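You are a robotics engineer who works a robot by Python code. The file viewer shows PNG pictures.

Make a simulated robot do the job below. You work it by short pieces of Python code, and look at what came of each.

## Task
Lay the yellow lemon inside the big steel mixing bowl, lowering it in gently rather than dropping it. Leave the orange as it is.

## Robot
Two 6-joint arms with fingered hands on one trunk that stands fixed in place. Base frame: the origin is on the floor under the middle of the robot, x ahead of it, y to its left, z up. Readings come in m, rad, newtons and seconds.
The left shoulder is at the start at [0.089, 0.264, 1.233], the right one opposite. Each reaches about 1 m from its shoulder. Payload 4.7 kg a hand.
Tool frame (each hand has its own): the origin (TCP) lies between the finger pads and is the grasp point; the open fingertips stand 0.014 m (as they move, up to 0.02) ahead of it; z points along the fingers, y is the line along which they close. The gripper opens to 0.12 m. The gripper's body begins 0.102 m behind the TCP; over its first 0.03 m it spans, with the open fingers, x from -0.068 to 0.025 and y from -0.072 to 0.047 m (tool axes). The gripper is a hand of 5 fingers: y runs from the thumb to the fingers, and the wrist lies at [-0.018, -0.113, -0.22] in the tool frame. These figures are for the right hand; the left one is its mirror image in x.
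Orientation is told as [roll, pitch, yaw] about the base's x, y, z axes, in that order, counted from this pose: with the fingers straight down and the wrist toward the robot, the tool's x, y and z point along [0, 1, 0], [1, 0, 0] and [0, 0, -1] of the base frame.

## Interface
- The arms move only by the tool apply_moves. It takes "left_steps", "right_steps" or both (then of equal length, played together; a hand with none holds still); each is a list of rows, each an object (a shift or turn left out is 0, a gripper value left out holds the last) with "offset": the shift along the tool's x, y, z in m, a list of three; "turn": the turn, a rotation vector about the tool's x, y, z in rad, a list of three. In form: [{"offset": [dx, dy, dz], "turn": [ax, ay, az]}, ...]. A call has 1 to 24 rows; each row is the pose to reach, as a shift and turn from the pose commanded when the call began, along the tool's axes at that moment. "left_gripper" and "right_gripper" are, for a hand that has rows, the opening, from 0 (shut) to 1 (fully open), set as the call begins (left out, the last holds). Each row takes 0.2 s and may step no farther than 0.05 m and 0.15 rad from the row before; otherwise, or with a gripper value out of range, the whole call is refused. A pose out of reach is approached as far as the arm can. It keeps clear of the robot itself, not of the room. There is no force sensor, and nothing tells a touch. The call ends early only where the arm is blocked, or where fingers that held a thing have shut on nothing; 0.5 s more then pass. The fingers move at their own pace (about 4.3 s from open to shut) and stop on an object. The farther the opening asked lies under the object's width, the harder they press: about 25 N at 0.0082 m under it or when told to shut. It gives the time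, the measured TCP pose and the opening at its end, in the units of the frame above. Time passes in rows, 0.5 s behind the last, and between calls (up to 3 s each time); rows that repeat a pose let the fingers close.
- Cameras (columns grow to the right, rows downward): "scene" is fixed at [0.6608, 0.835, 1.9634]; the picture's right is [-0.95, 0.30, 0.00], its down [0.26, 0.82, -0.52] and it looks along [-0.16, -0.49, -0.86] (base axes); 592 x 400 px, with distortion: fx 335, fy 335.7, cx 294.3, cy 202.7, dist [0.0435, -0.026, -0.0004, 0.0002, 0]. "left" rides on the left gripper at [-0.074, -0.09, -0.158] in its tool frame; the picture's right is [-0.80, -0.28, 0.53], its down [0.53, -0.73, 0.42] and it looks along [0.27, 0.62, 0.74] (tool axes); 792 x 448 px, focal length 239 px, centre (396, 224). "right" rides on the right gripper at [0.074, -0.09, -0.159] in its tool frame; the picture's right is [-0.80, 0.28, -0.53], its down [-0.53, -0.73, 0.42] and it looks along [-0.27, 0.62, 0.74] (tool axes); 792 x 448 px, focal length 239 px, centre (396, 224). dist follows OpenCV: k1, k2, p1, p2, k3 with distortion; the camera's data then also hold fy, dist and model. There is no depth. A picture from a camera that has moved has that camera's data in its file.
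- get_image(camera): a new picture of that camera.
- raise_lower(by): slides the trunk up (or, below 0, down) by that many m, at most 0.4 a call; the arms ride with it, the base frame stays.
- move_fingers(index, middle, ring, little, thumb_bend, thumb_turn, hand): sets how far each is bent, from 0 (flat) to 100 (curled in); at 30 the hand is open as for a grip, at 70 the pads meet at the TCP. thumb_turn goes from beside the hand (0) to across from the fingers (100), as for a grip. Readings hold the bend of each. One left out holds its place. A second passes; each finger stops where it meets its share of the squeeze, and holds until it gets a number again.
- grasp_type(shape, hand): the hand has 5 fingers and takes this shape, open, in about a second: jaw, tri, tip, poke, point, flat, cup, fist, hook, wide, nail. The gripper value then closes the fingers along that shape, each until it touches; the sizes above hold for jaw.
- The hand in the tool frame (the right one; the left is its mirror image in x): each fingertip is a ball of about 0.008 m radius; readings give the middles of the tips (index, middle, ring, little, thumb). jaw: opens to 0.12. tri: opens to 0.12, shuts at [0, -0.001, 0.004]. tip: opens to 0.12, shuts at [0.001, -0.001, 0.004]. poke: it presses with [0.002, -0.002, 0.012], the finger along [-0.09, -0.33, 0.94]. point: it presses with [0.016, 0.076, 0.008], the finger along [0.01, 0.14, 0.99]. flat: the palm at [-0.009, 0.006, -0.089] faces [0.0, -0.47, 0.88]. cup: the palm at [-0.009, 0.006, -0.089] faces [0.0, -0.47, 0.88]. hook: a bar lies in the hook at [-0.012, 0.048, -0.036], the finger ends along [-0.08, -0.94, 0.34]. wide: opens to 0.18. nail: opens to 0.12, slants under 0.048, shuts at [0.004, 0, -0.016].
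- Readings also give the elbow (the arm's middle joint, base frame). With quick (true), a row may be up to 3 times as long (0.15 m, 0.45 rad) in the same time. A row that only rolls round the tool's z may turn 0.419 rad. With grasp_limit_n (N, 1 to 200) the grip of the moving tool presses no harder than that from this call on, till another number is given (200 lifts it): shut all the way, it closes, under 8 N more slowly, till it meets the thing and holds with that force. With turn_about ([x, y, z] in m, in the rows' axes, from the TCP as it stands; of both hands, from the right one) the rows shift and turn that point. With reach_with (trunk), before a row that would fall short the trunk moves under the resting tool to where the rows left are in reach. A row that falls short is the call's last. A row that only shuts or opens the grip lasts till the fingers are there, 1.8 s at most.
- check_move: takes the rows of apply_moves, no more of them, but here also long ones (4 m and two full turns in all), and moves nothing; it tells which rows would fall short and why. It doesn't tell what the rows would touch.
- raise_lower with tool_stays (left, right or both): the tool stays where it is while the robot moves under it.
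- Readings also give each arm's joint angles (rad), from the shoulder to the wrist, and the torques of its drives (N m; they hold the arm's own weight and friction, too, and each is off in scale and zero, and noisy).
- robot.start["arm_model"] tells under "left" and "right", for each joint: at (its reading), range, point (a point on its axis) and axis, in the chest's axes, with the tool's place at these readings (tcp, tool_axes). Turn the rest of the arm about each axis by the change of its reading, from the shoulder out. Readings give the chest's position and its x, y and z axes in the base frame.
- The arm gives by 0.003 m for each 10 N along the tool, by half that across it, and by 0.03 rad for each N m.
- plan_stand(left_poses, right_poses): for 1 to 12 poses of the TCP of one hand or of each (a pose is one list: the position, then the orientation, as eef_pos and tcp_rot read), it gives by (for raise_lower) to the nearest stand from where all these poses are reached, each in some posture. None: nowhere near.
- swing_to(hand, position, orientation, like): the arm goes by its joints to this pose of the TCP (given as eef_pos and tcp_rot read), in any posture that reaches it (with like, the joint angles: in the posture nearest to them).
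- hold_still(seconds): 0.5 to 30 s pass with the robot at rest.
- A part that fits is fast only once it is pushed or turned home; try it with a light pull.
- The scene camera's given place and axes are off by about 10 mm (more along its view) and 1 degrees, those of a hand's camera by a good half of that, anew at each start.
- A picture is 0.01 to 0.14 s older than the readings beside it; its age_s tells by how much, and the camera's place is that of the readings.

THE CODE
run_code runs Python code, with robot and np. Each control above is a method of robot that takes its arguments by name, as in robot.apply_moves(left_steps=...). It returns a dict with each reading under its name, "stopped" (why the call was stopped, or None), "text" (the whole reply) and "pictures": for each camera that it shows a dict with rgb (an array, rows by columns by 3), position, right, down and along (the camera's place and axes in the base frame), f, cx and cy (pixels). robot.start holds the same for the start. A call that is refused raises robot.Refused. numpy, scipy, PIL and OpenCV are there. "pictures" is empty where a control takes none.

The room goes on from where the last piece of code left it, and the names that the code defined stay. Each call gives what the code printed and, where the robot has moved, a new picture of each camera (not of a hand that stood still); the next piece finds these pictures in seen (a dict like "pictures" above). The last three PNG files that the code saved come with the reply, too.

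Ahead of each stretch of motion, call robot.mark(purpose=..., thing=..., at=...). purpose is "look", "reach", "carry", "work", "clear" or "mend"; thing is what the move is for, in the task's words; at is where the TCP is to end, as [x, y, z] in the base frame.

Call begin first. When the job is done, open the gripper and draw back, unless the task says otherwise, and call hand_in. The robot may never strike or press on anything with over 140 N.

Request:
begin()

```text
The code runs in /workdir/runs/start0.
t: 0.0
left_eef_pos: [0.3309, 0.3922, 1.3539]
left_tcp_rot: [0.0, 0.002, 0.001]
left_grip_width: 0.1195
left_shape: jaw
left_bend: [30.0, 30.0, 30.0, 30.0, 30.0, 97.0]
left_fingertips: [[-0.0071, 0.0678, 0.0036], [0.0133, 0.0676, 0.0057], [0.033, 0.069, 0.0004], [0.0507, 0.0671, -0.022], [0.0003, -0.0694, 0.003]]
left_joint angles: [1.0, 2.075, 0.0, 2.26, -1.021, 1.55, -2.267]
left_joint torques: [2.74, 10.11, -0.36, -7.3, -0.94, -0.75, -0.14]
left_elbow: [0.0352, 0.6447, 1.4273]
right_eef_pos: [0.6873, -0.4952, 1.0901]
right_tcp_rot: [0.001, 0.003, 0.0]
right_grip_width: 0.1196
right_shape: jaw
right_bend: [30.0, 30.0, 30.0, 30.0, 30.0, 97.0]
right_fingertips: [[0.0067, 0.0681, 0.0044], [-0.0134, 0.0684, 0.005], [-0.0327, 0.0699, 0.0001], [-0.0513, 0.0669, -0.0223], [-0.0006, -0.069, 0.0034]]
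right_joint angles: [0.749, 0.974, 0.0, 1.696, 0.925, -1.724, 0.304]
right_joint torques: [25.89, 18.98, -0.24, 4.31, -0.39, 1.15, -0.09]
right_elbow: [0.3349, -0.5873, 1.0974]
trunk travel left (down, up): [-0.7, 0.24]
chest position: [0.0041, -0.0001, 1.2236]
chest axes: [[1.0, -0.0011, -0.0029], [0.0011, 1.0, 0.0], [0.0029, -0.0001, 1.0]]
at 0 s; pictures: scene, right, left
```

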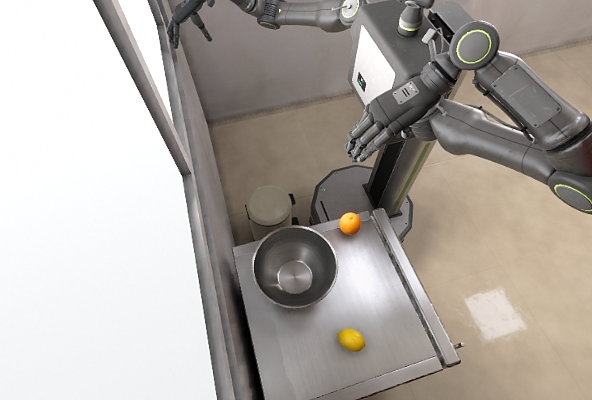

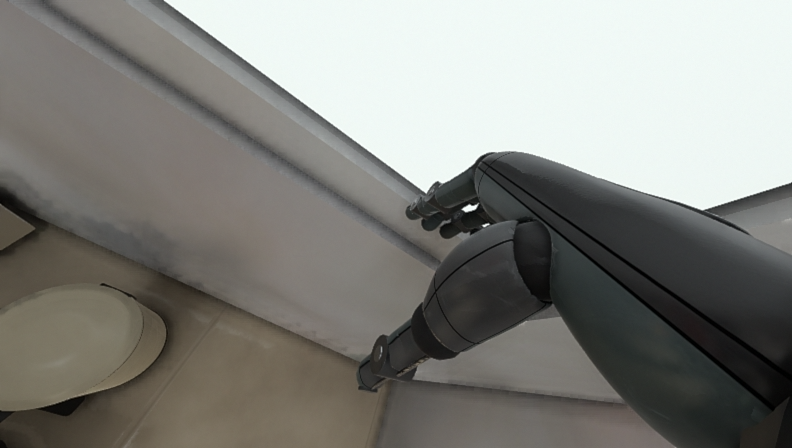

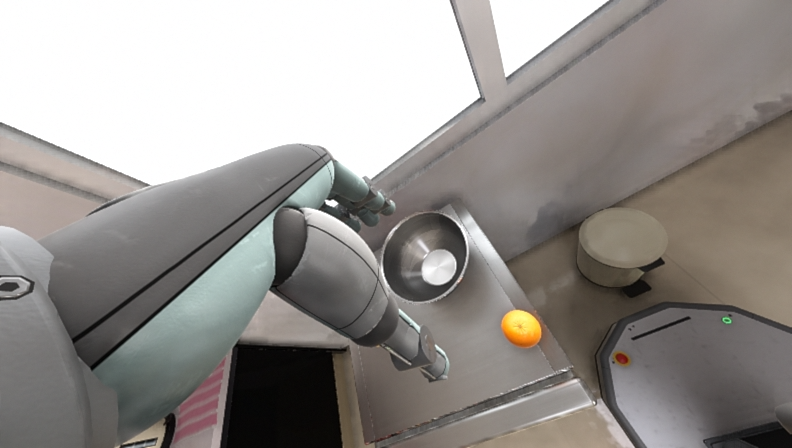

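```python
from PIL import Image
import cv2
S=robot.start
print({k:v for k,v in S.items() if k not in('pictures','text')})
for k,p in S['pictures'].items():
    print(k,{a:b for a,b in p.items() if a!='rgb'})
P=S['pictures']
Image.fromarray(P['scene']['rgb']).crop((220,180,480,400)).resize((1300,1100),Image.LANCZOS).save('a.png')
Image.fromarray(P['left']['rgb']).crop((340,170,620,448)).resize((1120,1112),Image.LANCZOS).save('b.png')
```

```text
{'stopped': None, 't': 0.0, 'left_eef_pos': [0.3309, 0.3922, 1.3539], 'left_tcp_rot': [0.0, 0.002, 0.001], 'left_grip_width': 0.1195, 'left_shape': 'jaw', 'left_bend': [30.0, 30.0, 30.0, 30.0, 30.0, 97.0], 'left_fingertips': [[-0.0071, 0.0678, 0.0036], [0.0133, 0.0676, 0.0057], [0.033, 0.069, 0.0004], [0.0507, 0.0671, -0.022], [0.0003, -0.0694, 0.003]], 'left_joint angles': [1.0, 2.075, 0.0, 2.26, -1.021, 1.55, -2.267], 'left_joint torques': [2.74, 10.11, -0.36, -7.3, -0.94, -0.75, -0.14], 'left_elbow': [0.0352, 0.6447, 1.4273], 'right_eef_pos': [0.6873, -0.4952, 1.0901], 'right_tcp_rot': [0.001, 0.003, 0.0], 'right_grip_width': 0.1196, 'right_shape': 'jaw', 'right_bend': [30.0, 30.0, 30.0, 30.0, 30.0, 97.0], 'right_fingertips': [[0.0067, 0.0681, 0.0044], [-0.0134, 0.0684, 0.005], [-0.0327, 0.0699, 0.0001], [-0.0513, 0.0669, -0.0223], [-0.0006, -0.069, 0.0034]], 'right_joint angles': [0.749, 0.974, 0.0, 1.696, 0.925, -1.724, 0.304], 'right_joint torques': [25.89, 18.98, -0.24, 4.31, -0.39, 1.15, -0.09], 'right_elbow': [0.3349, -0.5873, 1.0974], 'trunk travel left (down, up)': [-0.7, 0.24], 'chest position': [0.0041, -0.0001, 1.2236], 'chest axes': [[1.0, -0.0011, -0.0029], [0.0011, 1.0, 0.0], [0.0029, -0.0001, 1.0]], 'arm_model': {'left': {'at': [0.99972, 2.07502, 0.0, 2.26038, -1.02154, 1.54915, -2.26753], 'range': [[-1.15192, 2.96706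], [-0.40143, 2.56563], [0.0, 0.0], [0.03491, 2.51327], [-2.86234, 2.86234], [-2.00713, 2.00713], [-3.00197, 3.00197]], 'point': [[0.0665, 0.1913, 0.0005], [0.0852, 0.2639, 0.0104], [0.0632, 0.3795, 0.0608], [0.0293, 0.6414, 0.2045], [0.0908, 0.5789, 0.2696], [0.2071, 0.409, 0.3519], [0.2404, 0.409, 0.3081]], 'axis': [[0.0009, -0.9554, -0.2955], [0.5381, -0.2486, 0.8054], [0.0, 0.0, 0.0], [0.8252, 0.3502, -0.4433], [-0.5245, 0.7663, -0.371], [0.6097, 0.6422, 0.4646], [-0.6055, -0.0009, 0.7958]], 'slides': [False, False, False, False, False, False, False], 'tcp': [0.3216, 0.3913, 0.1321], 'tool_axes': [[-0.0011, 1.0, 0.0003], [1.0, 0.0011, 0.0046], [0.0046, 0.0003, -1.0]]}, 'right': {'at': [0.74944, 0.97407, 0.0, 1.69716, 0.9252, -1.72491, 0.30351], 'range': [[-1.15192, 2.96706], [-0.40143, 2.56563], [0.0, 0.0], [0.03491, 2.51327], [-2.86234, 2.86234], [-2.00713, 2.00713], [-3.00197, 3.00197]], 'point': [[0.0665, -0.1912, 0.0005], [0.0817, -0.265, 0.0063], [0.15, -0.363, -0.0399], [0.333, -0.5852, -0.1264], [0.4217, -0.5781, -0.063], [0.5674, -0.5124, 0.0906], [0.6007, -0.5124, 0.0469]], 'axis': [[-0.0009, -0.9553, 0.2956], [-0.7302, -0.2013, -0.6529], [0.0, 0.0, 0.0], [-0.4271, -0.6113, 0.6662], [0.6571, 0.2962, 0.6931], [0.2391, -0.954, 0.181], [0.6055, 0.0007, -0.7959]], 'slides': [False, False, False, False, False, False, False], 'tcp': [0.6818, -0.4944, -0.1291], 'tool_axes': [[-0.0013, 1.0, 0.0], [1.0, 0.0013, 0.0046], [0.0046, 0.0, -1.0]]}}}
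scene {'position': array([0.6608, 0.835 , 1.9634]), 'right': array([-0.9533,  0.3021,  0.    ]), 'down': array([ 0.2587,  0.8165, -0.5162]), 'along': array([-0.1559, -0.492 , -0.8565]), 'f': 335.0, 'cx': 294.3, 'cy': 202.7, 'fy': 335.7, 'dist': array([ 0.0435, -0.026 , -0.0004,  0.0002,  0.    ]), 'model': 'radial', 'age_s': 0.106}
right {'position': array([ 0.5987, -0.4214,  1.2476]), 'right': array([ 0.2809, -0.8043,  0.5237]), 'down': array([-0.7322, -0.5323, -0.4248]), 'along': array([ 0.6205, -0.2642, -0.7384]), 'f': 238.7, 'cx': 396.0, 'cy': 224.0, 'age_s': 0.125}
left {'position': array([0.2402, 0.3165, 1.5133]), 'right': array([-0.2807, -0.8036, -0.5249]), 'down': array([-0.7329,  0.5326, -0.4234]), 'along': array([ 0.6197,  0.2658, -0.7384]), 'f': 238.7, 'cx': 396.0, 'cy': 224.0, 'age_s': 0.117}
at 0 s; pictures: a.png, b.png
```

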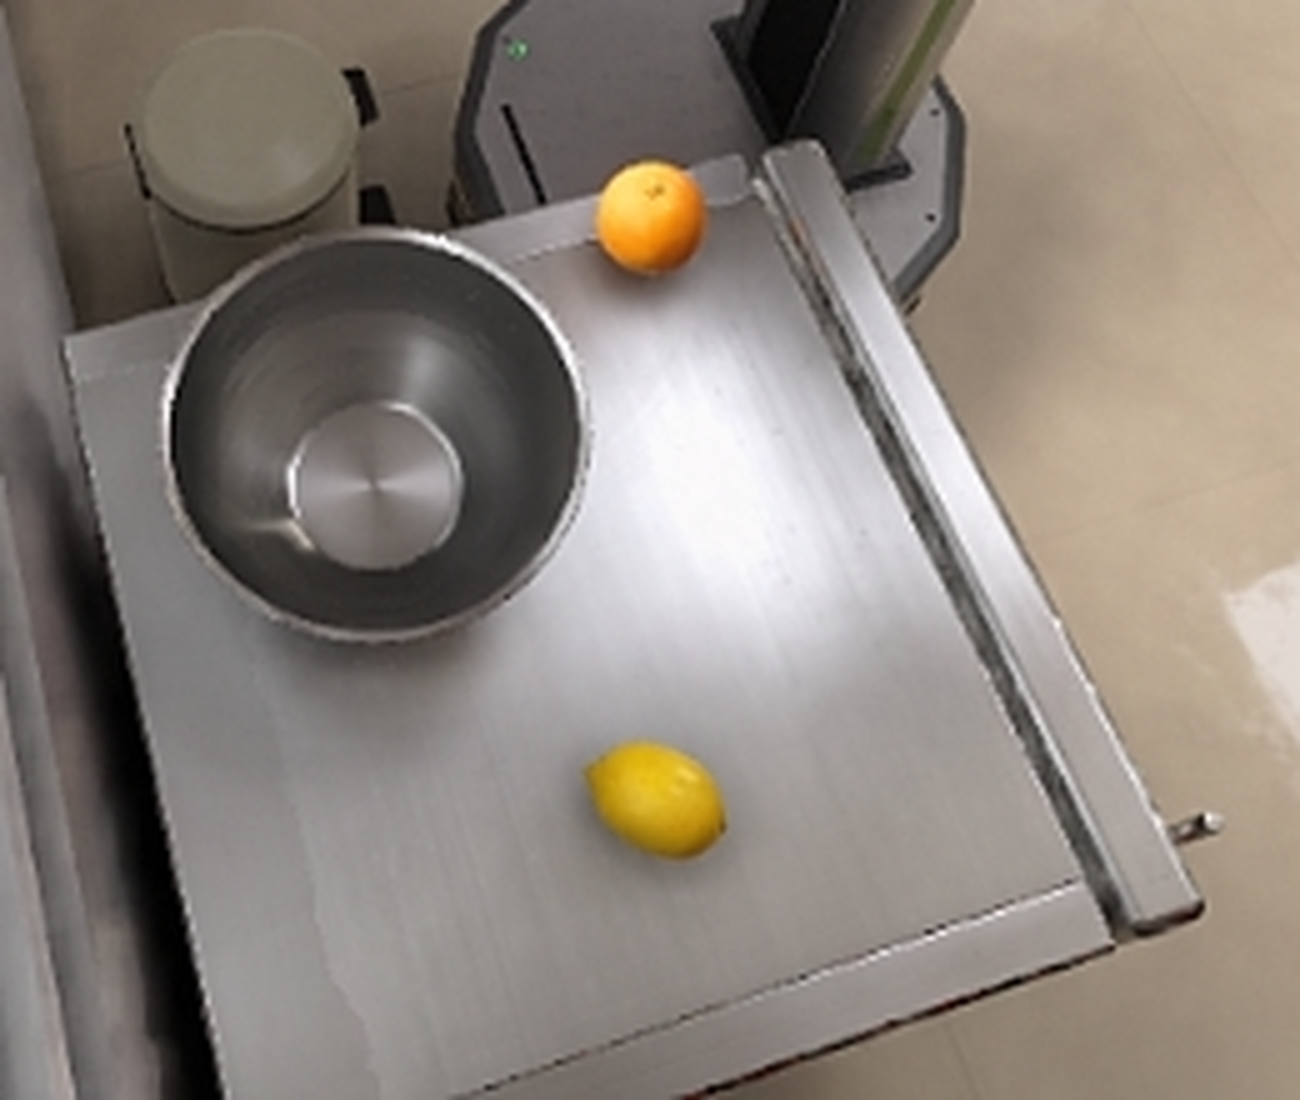

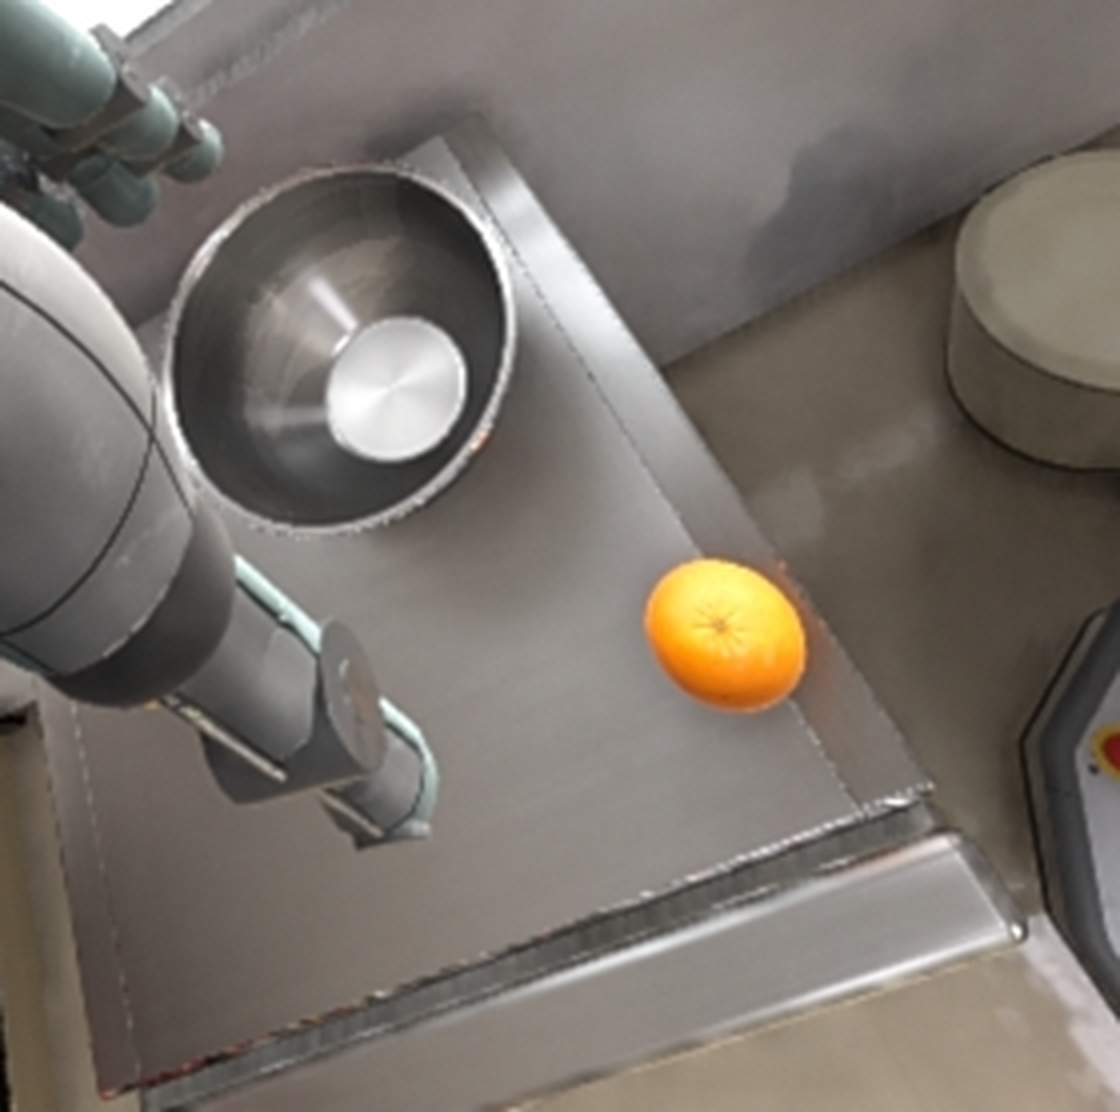

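```python
def ray(c,u,v):
    if 'dist' in c:
        K=np.array([[c['f'],0,c['cx']],[0,c['fy'],c['cy']],[0,0,1]])
        x,y=cv2.undistortPoints(np.array([[[u,v]]],float),K,np.array(c['dist']))[0,0]
    else: x,y=(u-c['cx'])/c['f'],(v-c['cy'])/c['f']
    d=c['along']+x*c['right']+y*c['down']
    return np.array(c['position']),d/np.linalg.norm(d)
def proj(c,X):
    X=np.atleast_2d(X)-c['position']
    q=np.stack([X@c['right'],X@c['down'],X@c['along']],1)
    if 'dist' in c:
        K=np.array([[c['f'],0,c['cx']],[0,c['fy'],c['cy']],[0,0,1]])
        return cv2.projectPoints(q,np.zeros(3),np.zeros(3),K,np.array(c['dist']))[0][:,0]
    return np.stack([c['cx']+c['f']*q[:,0]/q[:,2],c['cy']+c['f']*q[:,1]/q[:,2]],1)
def tri(*rs):
    A=np.zeros((3,3));b=np.zeros(3)
    for o,d in rs:
        M=np.eye(3)-np.outer(d,d);A+=M;b+=M@o
    X=np.linalg.solve(A,b)
    return X.round(4),[round(float(np.linalg.norm(np.cross(X-o,d))),4) for o,d in rs]
def onz(r,z):
    o,d=r;return o+d*(z-o[2])/d[2]
sc,lf=P['scene'],P['left']
A=lambda x,y:ray(sc,220+x/5-.5,180+y/5-.5)
B=lambda x,y:ray(lf,340+x/4-.5,170+y/4-.5)
print('bowl bottom',tri(A(375,487),B(393,388)))
print('orange',tri(A(652,217),B(725,635)))
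print('orange top',tri(A(655,190),B(720,626)))
print('corner far',tri(A(65,340),B(480,117)))
print('corner near',tri(A(742,153),B(932,787)))
print('corner near left',tri(A(1113,947),B(103,1095)))
print('door',tri(A(818,141),B(1022,935)))
for z in (.8,.85,.9,.95): print(z,onz(A(657,799),z),onz(A(587,769),z),onz(A(724,828),z))
```

```text
bowl bottom (array([0.5517, 0.4779, 0.864 ]), [0.0053, 0.0053])
orange (array([0.3115, 0.3617, 0.9069]), [0.0082, 0.0082])
orange top (array([0.3123, 0.3586, 0.9412]), [0.0072, 0.0072])
corner far (array([0.7252, 0.3133, 0.8639]), [0.0002, 0.0002])
corner near (array([0.2206, 0.3186, 0.8795]), [0.011, 0.011])
corner near left (array([0.2205, 0.8695, 0.8396]), [0.0103, 0.0103])
door (array([0.1597, 0.3221, 0.8701]), [0.0121, 0.0121])
0.8 [0.43005722 0.71334693 0.8       ] [0.4665838 0.6828769 0.8      ] [0.39580198 0.74210108 0.8       ]
0.85 [0.43997396 0.71857528 0.85      ] [0.47493072 0.68941477 0.85      ] [0.40719093 0.74609364 0.85      ]
0.9 [0.44989071 0.72380362 0.9       ] [0.48327764 0.69595264 0.9       ] [0.41857988 0.7500862  0.9       ]
0.95 [0.45980745 0.72903196 0.95      ] [0.49162457 0.7024905  0.95      ] [0.42996882 0.75407876 0.95      ]
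at 0 s; pictures: none, as the robot has not moved
```

```python
from scipy.optimize import least_squares
from scipy.spatial.transform import Rotation as Rot
ra=[A(*p) for p in [(375,230),(167,430),(588,425),(380,640),(232,282),(528,285),(225,575),(530,578)]]
rb=[B(*p) for p in [(350,167),(515,300),(320,533),(167,390),(215,235),(470,200),(470,455),(215,495)]]
for z in (.94,.96,.98,1.0):
    out=[]
    for rs in (ra,rb):
        Q=np.array([onz(r,z)[:2] for r in rs])
        s=least_squares(lambda p:np.linalg.norm(Q-p[:2],axis=1)-p[2],[.55,.48,.13]);out.append((s.x.round(4),np.std(s.fun).round(4)))
    print(z,out)
for rs in ([A(*p) for p in [(375,402),(292,487),(461,480),(375,570)]],[B(*p) for p in [(400,317),(328,400),(467,385),(390,462)]]):
    Q=np.array([onz(r,.864)[:2] for r in rs]);print(least_squares(lambda p:np.linalg.norm(Q-p[:2],axis=1)-p[2],[.55,.48,.06]).x)
def lemon_contour(c):
    h=cv2.cvtColor(c['rgb'],cv2.COLOR_RGB2HSV)
    m=((h[...,0]>=19)&(h[...,0]<=35)&(h[...,1]>130)&(h[...,2]>70)).astype(np.uint8)
    cs,_=cv2.findContours(m,cv2.RETR_EXTERNAL,cv2.CHAIN_APPROX_NONE)
    return max(cs,key=cv2.contourArea)[:,0]
C=lemon_contour(sc)
Q=np.array([onz(ray(sc,*p),.89)[:2] for p in C])
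print(cv2.fitEllipse((Q*1000).astype(np.float32)))
R0=np.array([[0,1,0],[1,0,0],[0,0,-1.]]).T
def RM(rpy): return Rot.from_euler('xyz',rpy).as_matrix()@R0
def rows(p0,r0,poses):
    Ra=RM(r0)
    return [{'offset':(Ra.T@(np.array(p)-p0)).tolist(),'turn':Rot.from_matrix(Ra.T@RM(r)).as_rotvec().tolist()} for p,r in poses]
p0=np.array(S['left_eef_pos']);r0=S['left_tcp_rot']
y=np.radians(50)
print(robot.check_move(left_steps=rows(p0,r0,[([.43,.70,1.05],[0,0,y]),([.447,.722,.89],[0,0,y]),([.447,.722,1.06],[0,0,y]),([.552,.478,1.06],[0,0,.5]),([.552,.478,.89],[0,0,.5])]))['text'])
```

```text
0.94 [(array([0.5406, 0.4645, 0.1368]), np.float64(0.0013)), (array([0.5818, 0.485 , 0.1373]), np.float64(0.0019))]
0.96 [(array([0.543 , 0.4718, 0.1342]), np.float64(0.0013)), (array([0.5699, 0.4791, 0.1326]), np.float64(0.0018))]
0.98 [(array([0.5453, 0.479 , 0.1315]), np.float64(0.0013)), (array([0.558 , 0.4732, 0.1278]), np.float64(0.0018))]
1.0 [(array([0.5477, 0.4862, 0.1288]), np.float64(0.0013)), (array([0.5461, 0.4674, 0.123 ]), np.float64(0.0017))]
[0.54648752 0.48002022 0.05767941]
[0.55564923 0.47278864 0.05577932]
((447.9497375488281, 723.026611328125), (56.773475646972656, 79.53082275390625), 52.083316802978516)
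left hand would fall short: row 1, 2, 3, 4 (row 1: the arm can't take that pose from this posture; short by 0.436 m and 0.855 rad; another posture of the arm reaches the last pose; with reach_with the robot looks for a place from which the rows are in reach)
left fingertips at the last pose, as now bent (base frame): [[0.614, 0.504, 0.886], [0.604, 0.521, 0.885], [0.595, 0.539, 0.89], [0.585, 0.554, 0.912], [0.49, 0.444, 0.887]]
at 0 s; pictures: scene
```

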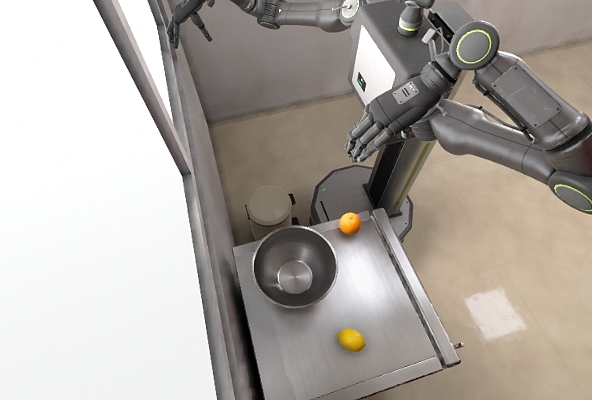

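```python
M=S['arm_model']['left']
at=np.array(M['at']);rg=np.array(M['range']);pts=np.array(M['point']);ax=np.array(M['axis'])
cp=np.array(S['chest position']);ca=np.array(S['chest axes']).T
J=[0,1,3,4,5,6]
def fk(q,dz=0,full=False):
    R=np.eye(3);t=np.zeros(3);PP=[]
    for i in J:
        PP.append(cp+[0,0,dz]+ca@(R@pts[i]+t))
        Ri=Rot.from_rotvec(ax[i]/np.linalg.norm(ax[i])*(q[i]-at[i])).as_matrix()
        t=t+R@(pts[i]-Ri@pts[i]);R=R@Ri
    p=cp+[0,0,dz]+ca@(R@np.array(M['tcp'])+t);Rt=ca@R@np.array(M['tool_axes']).T
    return (p,Rt,np.array(PP)) if full else (p,Rt)
def ik(p,Rt,q0,dz=0):
    def f(x):
        q=np.zeros(7);q[J]=x;a,b=fk(q,dz)
        return np.r_[a-p,.3*Rot.from_matrix(b@Rt.T).as_rotvec()]
    s=least_squares(f,np.clip(np.array(q0)[J],rg[J,0]+1e-4,rg[J,1]-1e-4),bounds=(rg[J,0],rg[J,1]))
    q=np.zeros(7);q[J]=s.x;return q,np.linalg.norm(s.fun)
def allik(p,Rt,dz=0,n=30):
    out=[];rs=np.random.RandomState(0)
    for k in range(n):
        q,e=ik(np.array(p),Rt,rg[:,0]+rs.rand(7)*(rg[:,1]-rg[:,0]),dz)
        if e<1e-3 and not any(np.abs(q-o).max()<.05 for o in out): out.append(q)
    return out
np.set_printoptions(precision=3,suppress=True,linewidth=160)
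print(fk(at))
for p,r in [(p0,r0),([.43,.70,1.05],[0,0,y]),([.447,.722,.89],[0,0,y]),([.552,.478,1.06],[0,0,.5]),([.552,.478,.89],[0,0,.5]),([.552,.478,.89],[0,0,0])]:
    print(p,r)
    for q in allik(p,RM(r)): print('   ',q,'elbow',fk(q,full=True)[2][2])
q=at.copy()
for s in np.linspace(0,1,11):
    q,e=ik(p0+(np.array([.43,.70,1.05])-p0)*s,RM([0,0,y*s]),q);print(round(s,1),q,round(e,4))
```

```text
(array([0.327, 0.391, 1.355]), array([[ 0.   ,  1.   ,  0.002],
       [ 1.   , -0.   ,  0.   ],
       [ 0.   ,  0.002, -1.   ]]))
[0.331 0.392 1.354] [0.0, 0.002, 0.001]
    [ 0.971  2.09   0.     2.253 -1.024  1.525 -2.284] elbow [0.031 0.639 1.432]
    [ 1.242  1.749  0.     2.268 -1.084  1.896 -2.072] elbow [0.152 0.663 1.377]
    [ 1.243  1.748  0.     2.268  2.058 -1.897  1.071] elbow [0.152 0.663 1.377]
    [ 0.97   2.092  0.     2.253  2.118 -1.524  0.857] elbow [0.031 0.638 1.432]
[0.43, 0.7, 1.05] [0, 0, np.float64(0.8726646259971648)]
[0.447, 0.722, 0.89] [0, 0, np.float64(0.8726646259971648)]
    [-0.32   1.528  0.     1.907 -2.363  1.083 -1.759] elbow [0.05  0.694 1.204]
    [-0.32   1.528  0.     1.907  0.779 -1.084  1.383] elbow [0.05  0.694 1.204]
[0.552, 0.478, 1.06] [0, 0, 0.5]
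    [ 0.526  1.086  0.     2.215  0.842 -2.     1.042] elbow [0.262 0.626 1.082]
    [ 0.526  1.086  0.     2.215 -2.3    2.    -2.1  ] elbow [0.262 0.626 1.082]
[0.552, 0.478, 0.89] [0, 0, 0.5]
    [ 0.229  0.803  0.     2.158 -2.698  1.774 -2.298] elbow [0.193 0.568 0.944]
    [ 0.229  0.802  0.     2.158  0.444 -1.774  0.844] elbow [0.193 0.568 0.944]
[0.552, 0.478, 0.89] [0, 0, 0]
    [ 0.153  0.979  0.     2.081 -2.331  1.403 -2.674] elbow [0.158 0.618 0.994]
    [ 0.154  0.979  0.     2.082  0.81  -1.403  0.468] elbow [0.158 0.618 0.994]
0.0 [ 0.977  2.083  0.     2.254 -1.027  1.532 -2.28 ] 0.0
0.1 [ 1.016  1.92   0.     2.286 -1.153  1.718 -2.132] 0.0182
0.2 [ 0.905  1.92   0.     2.303 -1.251  1.718 -2.081] 0.0373
0.3 [ 0.776  1.92   0.     2.31  -1.358  1.703 -2.03 ] 0.0537
0.4 [ 0.633  1.92   0.     2.304 -1.472  1.673 -1.981] 0.0668
0.5 [ 0.479  1.92   0.     2.28  -1.586  1.627 -1.933] 0.0762
0.6 [ 0.321  1.921  0.     2.239 -1.695  1.564 -1.888] 0.0812
0.7 [ 0.167  1.921  0.     2.181 -1.792  1.484 -1.843] 0.0817
0.8 [ 0.021  1.921  0.     2.11  -1.873  1.388 -1.797] 0.0772
0.9 [-0.114  1.922  0.     2.033 -1.937  1.281 -1.748] 0.0678
1.0 [-0.239  1.922  0.     1.954 -1.987  1.168 -1.693] 0.0535
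at 0 s; pictures: none, as the robot has not moved
```

```python
def jac(q,dz=0):
    p,R=fk(q,dz);Jm=[]
    for i in J:
        q2=q.copy();q2[i]+=1e-5;a,b=fk(q2,dz)
        Jm.append(np.r_[a-p,.3*Rot.from_matrix(b@R.T).as_rotvec()]/1e-5)
    return np.array(Jm).T
def info(p,r,dz=0,q0=(0.1,1.3,0,2,-2.1,1.4,-2.1)):
    q,e=ik(np.array(p),RM(r),q0,dz);Jm=jac(q,dz)
    return f"{q} e={e:.3f} sv={np.linalg.svd(Jm)[1][-1]:.3f} det={np.linalg.det(Jm)*1e3:.2f} elb={fk(q,dz,True)[2][2]}"
print('start',info(p0,r0,0,at))
for dz in (0,.12):
  for yaw in (35,50):
    for roll,pitch in ((0,0),(0,-15),(15,0),(-15,0),(15,-15)):
        for z in (.89,1.05):
            print(dz,yaw,roll,pitch,z,info([.447,.722,z],np.radians([roll,pitch,yaw]),dz))
```

```text
start [ 0.971  2.09   0.     2.253 -1.024  1.525 -2.284] e=0.000 sv=0.022 det=0.14 elb=[0.031 0.639 1.432]
0 35 0 0 0.89 [-0.446  1.631  0.     1.864 -2.278  0.771 -1.949] e=0.000 sv=0.051 det=-0.28 elb=[0.047 0.693 1.248]
0 35 0 0 1.05 [-0.281  1.923  0.     1.769 -1.807  0.916 -2.147] e=0.058 sv=0.000 det=-0.00 elb=[0.102 0.67  1.362]
0 35 0 -15 0.89 [-0.571  1.605  0.     1.986 -2.862  0.756 -1.477] e=0.002 sv=0.046 det=-0.26 elb=[0.026 0.692 1.242]
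0 35 0 -15 1.05 [-0.402  1.922  0.     2.017 -2.467  0.938 -1.523] e=0.080 sv=0.000 det=0.00 elb=[0.101 0.671 1.359]
0 35 15 0 0.89 [-0.21   1.421  0.     1.934 -2.461  1.257 -2.158] e=0.000 sv=0.077 det=-0.59 elb=[0.06  0.69  1.158]
0 35 15 0 1.05 [-0.245  1.922  0.     1.922 -2.04   1.138 -2.048] e=0.027 sv=0.000 det=0.00 elb=[0.103 0.67  1.363]
0 35 -15 0 0.89 [-0.659  1.747  0.     1.761 -2.118  0.303 -1.863] e=0.000 sv=0.021 det=-0.08 elb=[0.051 0.688 1.295]
0 35 -15 0 1.05 [-0.401  1.923  0.     1.552 -1.282  0.646 -2.547] e=0.079 sv=0.000 det=-0.00 elb=[0.101 0.671 1.359]
0 35 15 -15 0.89 [-0.337  1.385  0.     2.058 -2.841  1.199 -1.899] e=0.000 sv=0.078 det=-0.53 elb=[0.029 0.686 1.147]
0 35 15 -15 1.05 [-0.355  1.921  0.     2.109 -2.483  1.192 -1.628] e=0.042 sv=0.000 det=0.00 elb=[0.101 0.671 1.36 ]
0 50 0 0 0.89 [-0.32   1.528  0.     1.907 -2.363  1.083 -1.759] e=0.000 sv=0.066 det=-0.45 elb=[0.05  0.694 1.204]
0 50 0 0 1.05 [-0.257  1.922  0.     1.858 -1.948  1.092 -1.782] e=0.043 sv=0.000 det=0.00 elb=[0.103 0.67  1.363]
0 50 0 -15 0.89 [-0.392  1.446  0.     2.044 -2.798  1.142 -1.535] e=0.000 sv=0.072 det=-0.47 elb=[0.026 0.69  1.173]
0 50 0 -15 1.05 [-0.359  1.921  0.     2.088 -2.44   1.183 -1.342] e=0.051 sv=0.000 det=0.00 elb=[0.101 0.671 1.36 ]
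0 50 15 0 0.89 [-0.077  1.305  0.     1.914 -2.534  1.549 -2.047] e=0.000 sv=0.088 det=-0.76 elb=[0.084 0.679 1.11 ]
0 50 15 0 1.05 [-0.226  1.922  0.     1.94  -2.036  1.284 -1.829] e=0.004 sv=0.000 det=0.00 elb=[0.103 0.67  1.364]
0 50 -15 0 0.89 [-0.616  1.726  0.     1.862 -2.42   0.559 -1.373] e=0.000 sv=0.030 det=-0.14 elb=[0.049 0.69  1.287]
0 50 -15 0 1.05 [-0.335  1.923  0.     1.741 -1.801  0.82  -1.81 ] e=0.079 sv=0.000 det=0.00 elb=[0.102 0.671 1.361]
0 50 15 -15 0.89 [-0.165  1.24   0.     2.045 -2.862  1.539 -1.913] e=0.004 sv=0.088 det=-0.71 elb=[0.058 0.671 1.084]
0 50 15 -15 1.05 [-0.31   1.921  0.     2.116 -2.39   1.36  -1.509] e=0.010 sv=0.000 det=0.00 elb=[0.102 0.671 1.361]
0.12 35 0 0 0.89 [-0.269  1.19   0.     1.724 -2.473  0.905 -2.247] e=0.000 sv=0.105 det=-0.83 elb=[0.025 0.663 1.187]
0.12 35 0 0 1.05 [-0.646  1.922  0.     1.864 -2.261  0.556 -1.691] e=0.008 sv=0.000 det=0.00 elb=[0.097 0.673 1.472]
0.12 35 0 -15 0.89 [-0.366  1.139  0.     1.801 -2.862  0.756 -1.981] e=0.009 sv=0.105 det=-0.72 elb=[-0.009  0.652  1.174]
0.12 35 0 -15 1.05 [-0.658  1.81   0.     2.003 -2.862  0.732 -1.262] e=0.016 sv=0.016 det=-0.09 elb=[0.068 0.684 1.436]
0.12 35 15 0 0.89 [-0.16   1.073  0.     1.784 -2.723  1.228 -2.347] e=0.000 sv=0.127 det=-1.07 elb=[0.051 0.642 1.139]
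0.12 35 15 0 1.05 [-0.255  1.58   0.     1.96  -2.357  1.199 -2.075] e=0.000 sv=0.054 det=-0.39 elb=[0.066 0.695 1.345]
0.12 35 -15 0 0.89 [-0.351  1.24   0.     1.618 -2.152  0.588 -2.339] e=0.000 sv=0.064 det=-0.59 elb=[0.008 0.669 1.211]
0.12 35 -15 0 1.05 [-0.769  1.923  0.     1.729 -2.055  0.17  -1.768] e=0.021 sv=0.000 det=0.00 elb=[0.095 0.674 1.47 ]
0.12 35 15 -15 0.89 [-0.259  1.102  0.     1.835 -2.862  1.061 -2.177] e=0.036 sv=0.127 det=-0.92 elb=[0.021 0.647 1.153]
0.12 35 15 -15 1.05 [-0.404  1.58   0.     2.094 -2.759  1.159 -1.743] e=0.000 sv=0.050 det=-0.32 elb=[0.044 0.694 1.347]
0.12 50 0 0 0.89 [-0.215  1.136  0.     1.763 -2.616  1.129 -1.986] e=0.000 sv=0.126 det=-0.98 elb=[0.037 0.654 1.164]
0.12 50 0 0 1.05 [-0.446  1.76   0.     1.927 -2.265  0.934 -1.61 ] e=0.000 sv=0.028 det=-0.17 elb=[0.071 0.688 1.417]
0.12 50 0 -15 0.89 [-0.285  1.111  0.     1.833 -2.862  1.049 -1.847] e=0.027 sv=0.128 det=-0.90 elb=[0.013 0.648 1.158]
0.12 50 0 -15 1.05 [-0.5    1.682  0.     2.078 -2.733  1.069 -1.325] e=0.000 sv=0.037 det=-0.22 elb=[0.051 0.692 1.388]
0.12 50 15 0 0.89 [-0.075  1.008  0.     1.762 -2.811  1.451 -2.185] e=0.000 sv=0.129 det=-1.21 elb=[0.077 0.628 1.115]
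0.12 50 15 0 1.05 [-0.08   1.421  0.     1.942 -2.427  1.542 -1.996] e=0.000 sv=0.072 det=-0.61 elb=[0.087 0.689 1.279]
0.12 50 -15 0 0.89 [-0.344  1.21   0.     1.716 -2.485  0.763 -1.856] e=0.000 sv=0.090 det=-0.72 elb=[0.006 0.665 1.199]
0.12 50 -15 0 1.05 [-0.726  1.922  0.     1.85  -2.447  0.454 -1.162] e=0.020 sv=0.000 det=0.00 elb=[0.095 0.674 1.471]
0.12 50 15 -15 0.89 [-0.178  1.076  0.     1.836 -2.862  1.321 -2.039] e=0.051 sv=0.123 det=-1.04 elb=[0.045 0.643 1.141]
0.12 50 15 -15 1.05 [-0.167  1.355  0.     2.087 -2.773  1.563 -1.848] e=0.000 sv=0.073 det=-0.57 elb=[0.065 0.684 1.251]
at 0 s; pictures: none, as the robot has not moved
```

```python
L=np.array([.449,.722,.89])
rg_=np.radians([8,0,53]);Rg=RM(rg_)
pre=L-.10*Rg[:,2]-.01*Rg[:,1]
rpre=np.radians([13,0,53])
print(pre)
print('pre',info(pre,rpre));print('grasp',info(L,rg_))
print('lift',info(L+[.005,-.02,.08],rg_));print('lift',info(L+[.03,-.07,.15],np.radians([8,0,45])))
for yaw in (5,15):
  for roll in (0,8):
    for z in (1.05,.895): print(yaw,roll,z,info([.551,.477,z],np.radians([roll,0,yaw])))
qpre,e=ik(pre,RM(rpre),(0.1,1.3,0,2,-2.1,1.4,-2.1))
for s in np.linspace(0,1,11):
    p,R,PP=fk(at+(qpre-at)*s,0,True);print(p,np.degrees(Rot.from_matrix(R@R0.T).as_euler('xyz')),PP[2])
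```

```text
[0.454 0.706 0.989]
pre [-0.03   1.551  0.     1.982 -2.278  1.586 -1.888] e=0.000 sv=0.053 det=-0.44 elb=[0.099 0.694 1.215]
grasp [-0.146  1.379  0.     1.909 -2.452  1.411 -1.895] e=0.000 sv=0.082 det=-0.67 elb=[0.071 0.687 1.14 ]
lift [-0.142  1.608  0.     1.991 -2.256  1.412 -1.777] e=0.000 sv=0.047 det=-0.36 elb=[0.085 0.694 1.237]
lift [ 0.027  1.664  0.     2.067 -2.133  1.493 -1.866] e=0.000 sv=0.037 det=-0.28 elb=[0.107 0.692 1.264]
5 0 1.05 [ 0.392  1.257  0.     2.162 -2.061  1.578 -2.406] e=0.000 sv=0.079 det=-0.59 elb=[0.204 0.663 1.123]
5 0 0.895 [ 0.166  0.963  0.     2.111 -2.389  1.467 -2.58 ] e=0.000 sv=0.107 det=-0.85 elb=[0.163 0.614 0.99 ]
5 8 1.05 [ 0.466  1.141  0.     2.207 -2.207  1.795 -2.483] e=0.000 sv=0.082 det=-0.61 elb=[0.238 0.641 1.091]
5 8 0.895 [ 0.209  0.867  0.     2.154 -2.554  1.628 -2.67 ] e=0.000 sv=0.105 det=-0.85 elb=[0.182 0.588 0.962]
15 0 1.05 [ 0.437  1.187  0.     2.196 -2.169  1.745 -2.257] e=0.000 sv=0.081 det=-0.60 elb=[0.224 0.65  1.103]
15 0 0.895 [ 0.191  0.904  0.     2.143 -2.517  1.597 -2.438] e=0.000 sv=0.105 det=-0.85 elb=[0.174 0.598 0.972]
15 8 1.05 [ 0.515  1.055  0.     2.221 -2.325  1.973 -2.381] e=0.000 sv=0.083 det=-0.62 elb=[0.264 0.62  1.07 ]
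15 8 0.895 [ 0.243  0.797  0.     2.166 -2.684  1.763 -2.567] e=0.000 sv=0.102 det=-0.85 elb=[0.198 0.566 0.944]
[0.327 0.391 1.355] [ 0.02  -0.097 -0.   ] [0.035 0.641 1.428]
[0.365 0.414 1.338] [-0.236  0.375  4.65 ] [0.058 0.648 1.419]
[0.401 0.44  1.316] [-0.286  0.895  9.527] [0.08  0.655 1.406]
[0.432 0.467 1.288] [-0.057  1.434 14.622] [0.098 0.662 1.389]
[0.458 0.497 1.255] [ 0.517  1.942 19.915] [0.112 0.669 1.369]
[0.478 0.529 1.217] [ 1.493  2.352 25.375] [0.122 0.675 1.346]
[0.491 0.563 1.175] [ 2.909  2.583 30.957] [0.127 0.681 1.321]
[0.495 0.598 1.13 ] [ 4.782  2.547 36.599] [0.128 0.686 1.294]
[0.491 0.634 1.083] [ 7.107  2.155 42.223] [0.123 0.69  1.267]
[0.477 0.67  1.036] [ 9.861  1.327 47.728] [0.113 0.693 1.241]
[0.454 0.706 0.989] [13.  0. 53.] [0.099 0.694 1.215]
at 0 s; pictures: none, as the robot has not moved
```

```python
robot.mark(purpose="reach",thing="yellow lemon",at=L.tolist())
r=robot.swing_to(hand='left',position=pre.tolist(),orientation=rpre.tolist(),like=qpre.tolist())
print(r['text'])
```

```text
t: 4.8
left_eef_pos: [0.454, 0.7054, 0.9891]
left_tcp_rot: [0.232, 0.001, 0.926]
left_grip_width: 0.1198
left_shape: jaw
left_bend: [30.0, 30.0, 30.0, 30.0, 30.0, 97.0]
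left_fingertips: [[-0.0071, 0.0678, 0.0036], [0.0133, 0.0676, 0.0057], [0.033, 0.069, 0.0004], [0.0507, 0.0671, -0.022], [0.0003, -0.0694, 0.003]]
left_joint angles: [-0.04, 1.569, 0.0, 1.99, -2.267, 1.578, -1.874]
left_joint torques: [8.31, 25.39, -0.12, 0.19, -1.23, 0.04, -0.09]
left_elbow: [0.0969, 0.6933, 1.2213]
right_eef_pos: [0.6875, -0.4946, 1.0889]
right_tcp_rot: [0.001, 0.003, 0.0]
right_grip_width: 0.1198
right_shape: jaw
right_bend: [30.0, 30.0, 30.0, 30.0, 30.0, 97.0]
right_fingertips: [[0.0067, 0.0681, 0.0044], [-0.0134, 0.0684, 0.005], [-0.0327, 0.0699, 0.0001], [-0.0513, 0.0669, -0.0223], [-0.0006, -0.069, 0.0034]]
right_joint angles: [0.749, 0.977, 0.0, 1.698, 0.929, -1.726, 0.305]
right_joint torques: [25.29, 19.19, -0.49, 4.22, -0.43, 1.16, -0.11]
right_elbow: [0.3342, -0.5889, 1.0949]
trunk travel left (down, up): [-0.7, 0.24]
chest position: [0.004, 0.0004, 1.2233]
chest axes: [[1.0, 0.0, -0.0033], [0.0, 1.0, -0.0005], [0.0033, 0.0005, 1.0]]
at 5 s; pictures: scene, left
```

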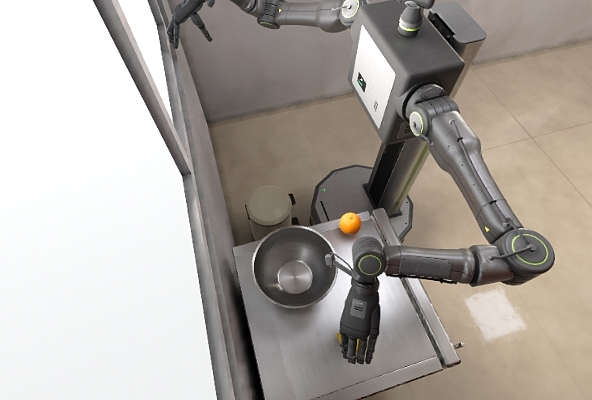

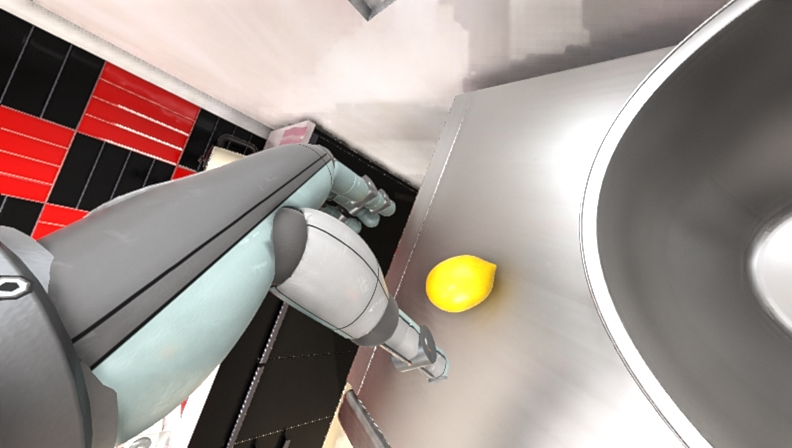

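```python
l2=seen['left'];print({a:b for a,b in l2.items() if a!='rgb'})
C2=lemon_contour(l2)
e1=cv2.fitEllipse(C.astype(np.float32));e2=cv2.fitEllipse(C2.astype(np.float32));print(e1,e2)
print('lemon',tri(ray(sc,*e1[0]),ray(l2,*e2[0])))
print('nose',tri(A(587,769),ray(l2,496,266)))
im=cv2.resize(l2['rgb'],None,fx=2,fy=2,interpolation=cv2.INTER_CUBIC)
th=np.linspace(0,2*np.pi,120)
for rr,z in((.13,.982),(.057,.864)):
    for u in proj(l2,np.stack([.551+rr*np.cos(th),.477+rr*np.sin(th),z+0*th],1)):
        if np.abs(u).max()<2000: cv2.circle(im,tuple((u*2).astype(int).tolist()),2,(255,0,0),-1)
for u in C2: cv2.circle(im,tuple((u*2).tolist()),1,(0,0,255),-1)
cv2.circle(im,tuple((proj(l2,L)[0]*2).astype(int).tolist()),3,(255,0,0),-1)
Image.fromarray(im).save('a.png')
```

```text
{'position': array([0.486, 0.567, 1.126]), 'right': array([ 0.363, -0.622, -0.694]), 'down': array([-0.931, -0.216, -0.293]), 'along': array([ 0.032,  0.753, -0.658]), 'f': 238.7, 'cx': 396.0, 'cy': 224.0, 'age_s': 0.115}
((350.99029541015625, 339.5772399902344), (19.565614700317383, 27.96657943725586), 118.0620346069336) ((461.13934326171875, 283.07568359375), (53.09061050415039, 73.95260620117188), 76.25959777832031)
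lemon (array([0.45 , 0.72 , 0.863]), [0.0077, 0.0077])
nose (array([0.484, 0.689, 0.863]), [0.0076, 0.0076])
at 5 s; pictures: a.png
```

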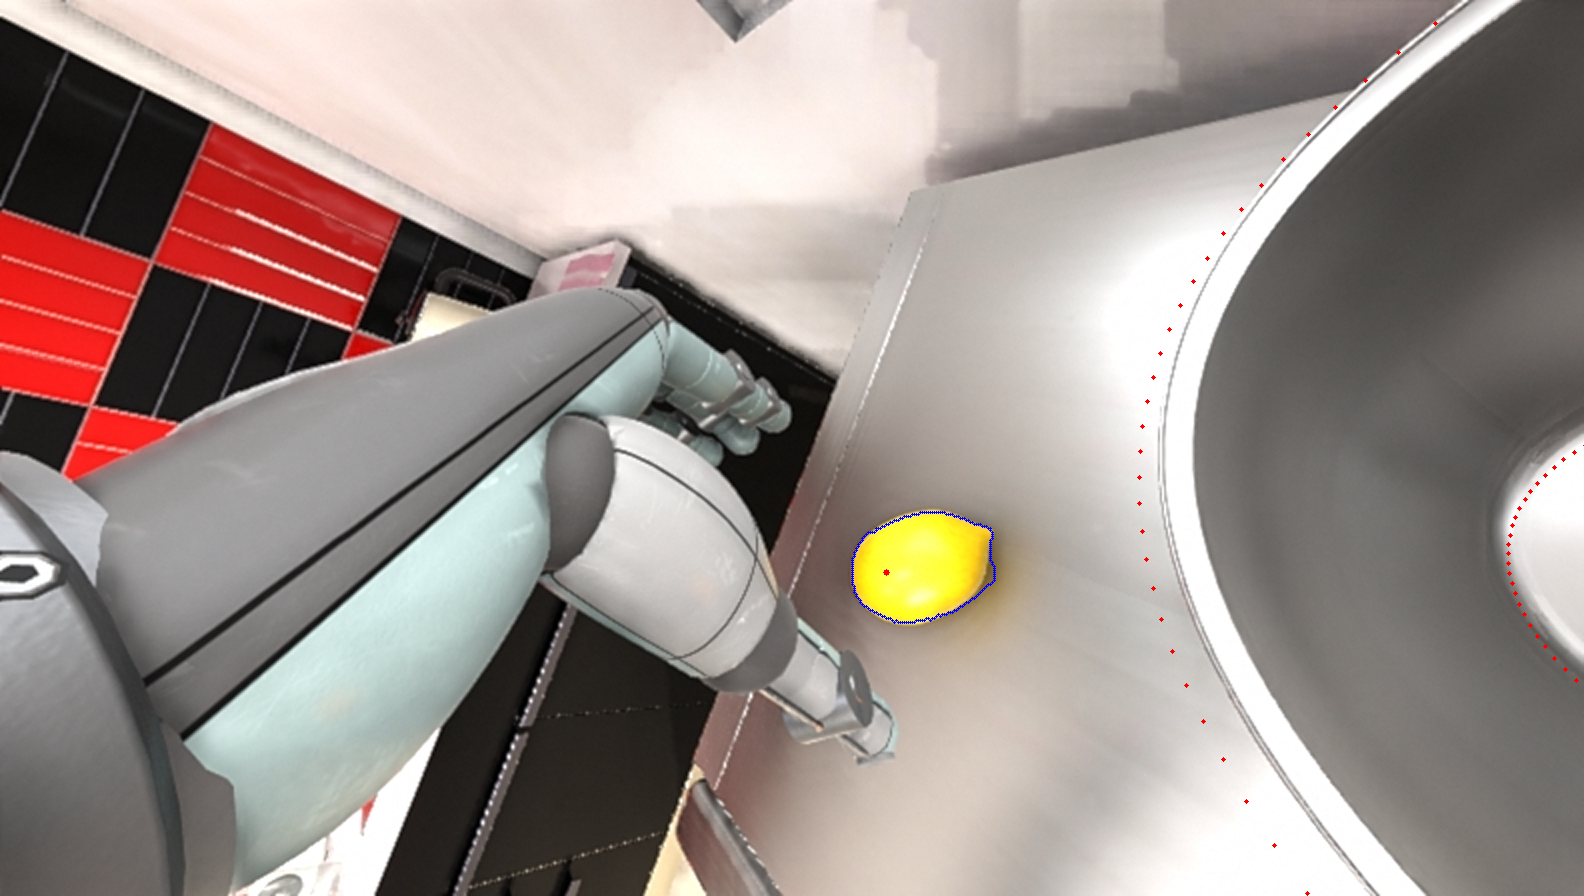

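```python
s2=seen['scene']
Image.fromarray(l2['rgb']).crop((310,160,530,448)).resize((1100,1440),Image.LANCZOS).save('a.png')
Image.fromarray(s2['rgb']).crop((290,220,420,380)).resize((1040,1280),Image.LANCZOS).save('b.png')
Image.fromarray(l2['rgb']).crop((432,0,792,448)).resize((1080,1344),Image.LANCZOS).save('c.png')
p2=np.array(r['left_eef_pos']);R2=RM(r['left_tcp_rot'])
tips=np.array(r['left_fingertips'])
print((proj(l2,p2+tips@R2.T)+.5-[310,160])*5)
print((proj(s2,p2+tips@R2.T)+.5-[290,220])*8, (proj(s2,l2['position'])+.5-[290,220])*8)
```

```text
[[ 360.427  263.631]
 [ 287.286  323.611]
 [ 195.784  358.481]
 [  51.45   366.727]
 [ 571.05  1048.545]]
[[ 426.728 1062.495]
 [ 487.328 1083.366]
 [ 543.949 1104.269]
 [ 595.421 1102.073]
 [ 545.381  673.112]] [[299.797 382.992]]
at 5 s; pictures: a.png, b.png, c.png
```

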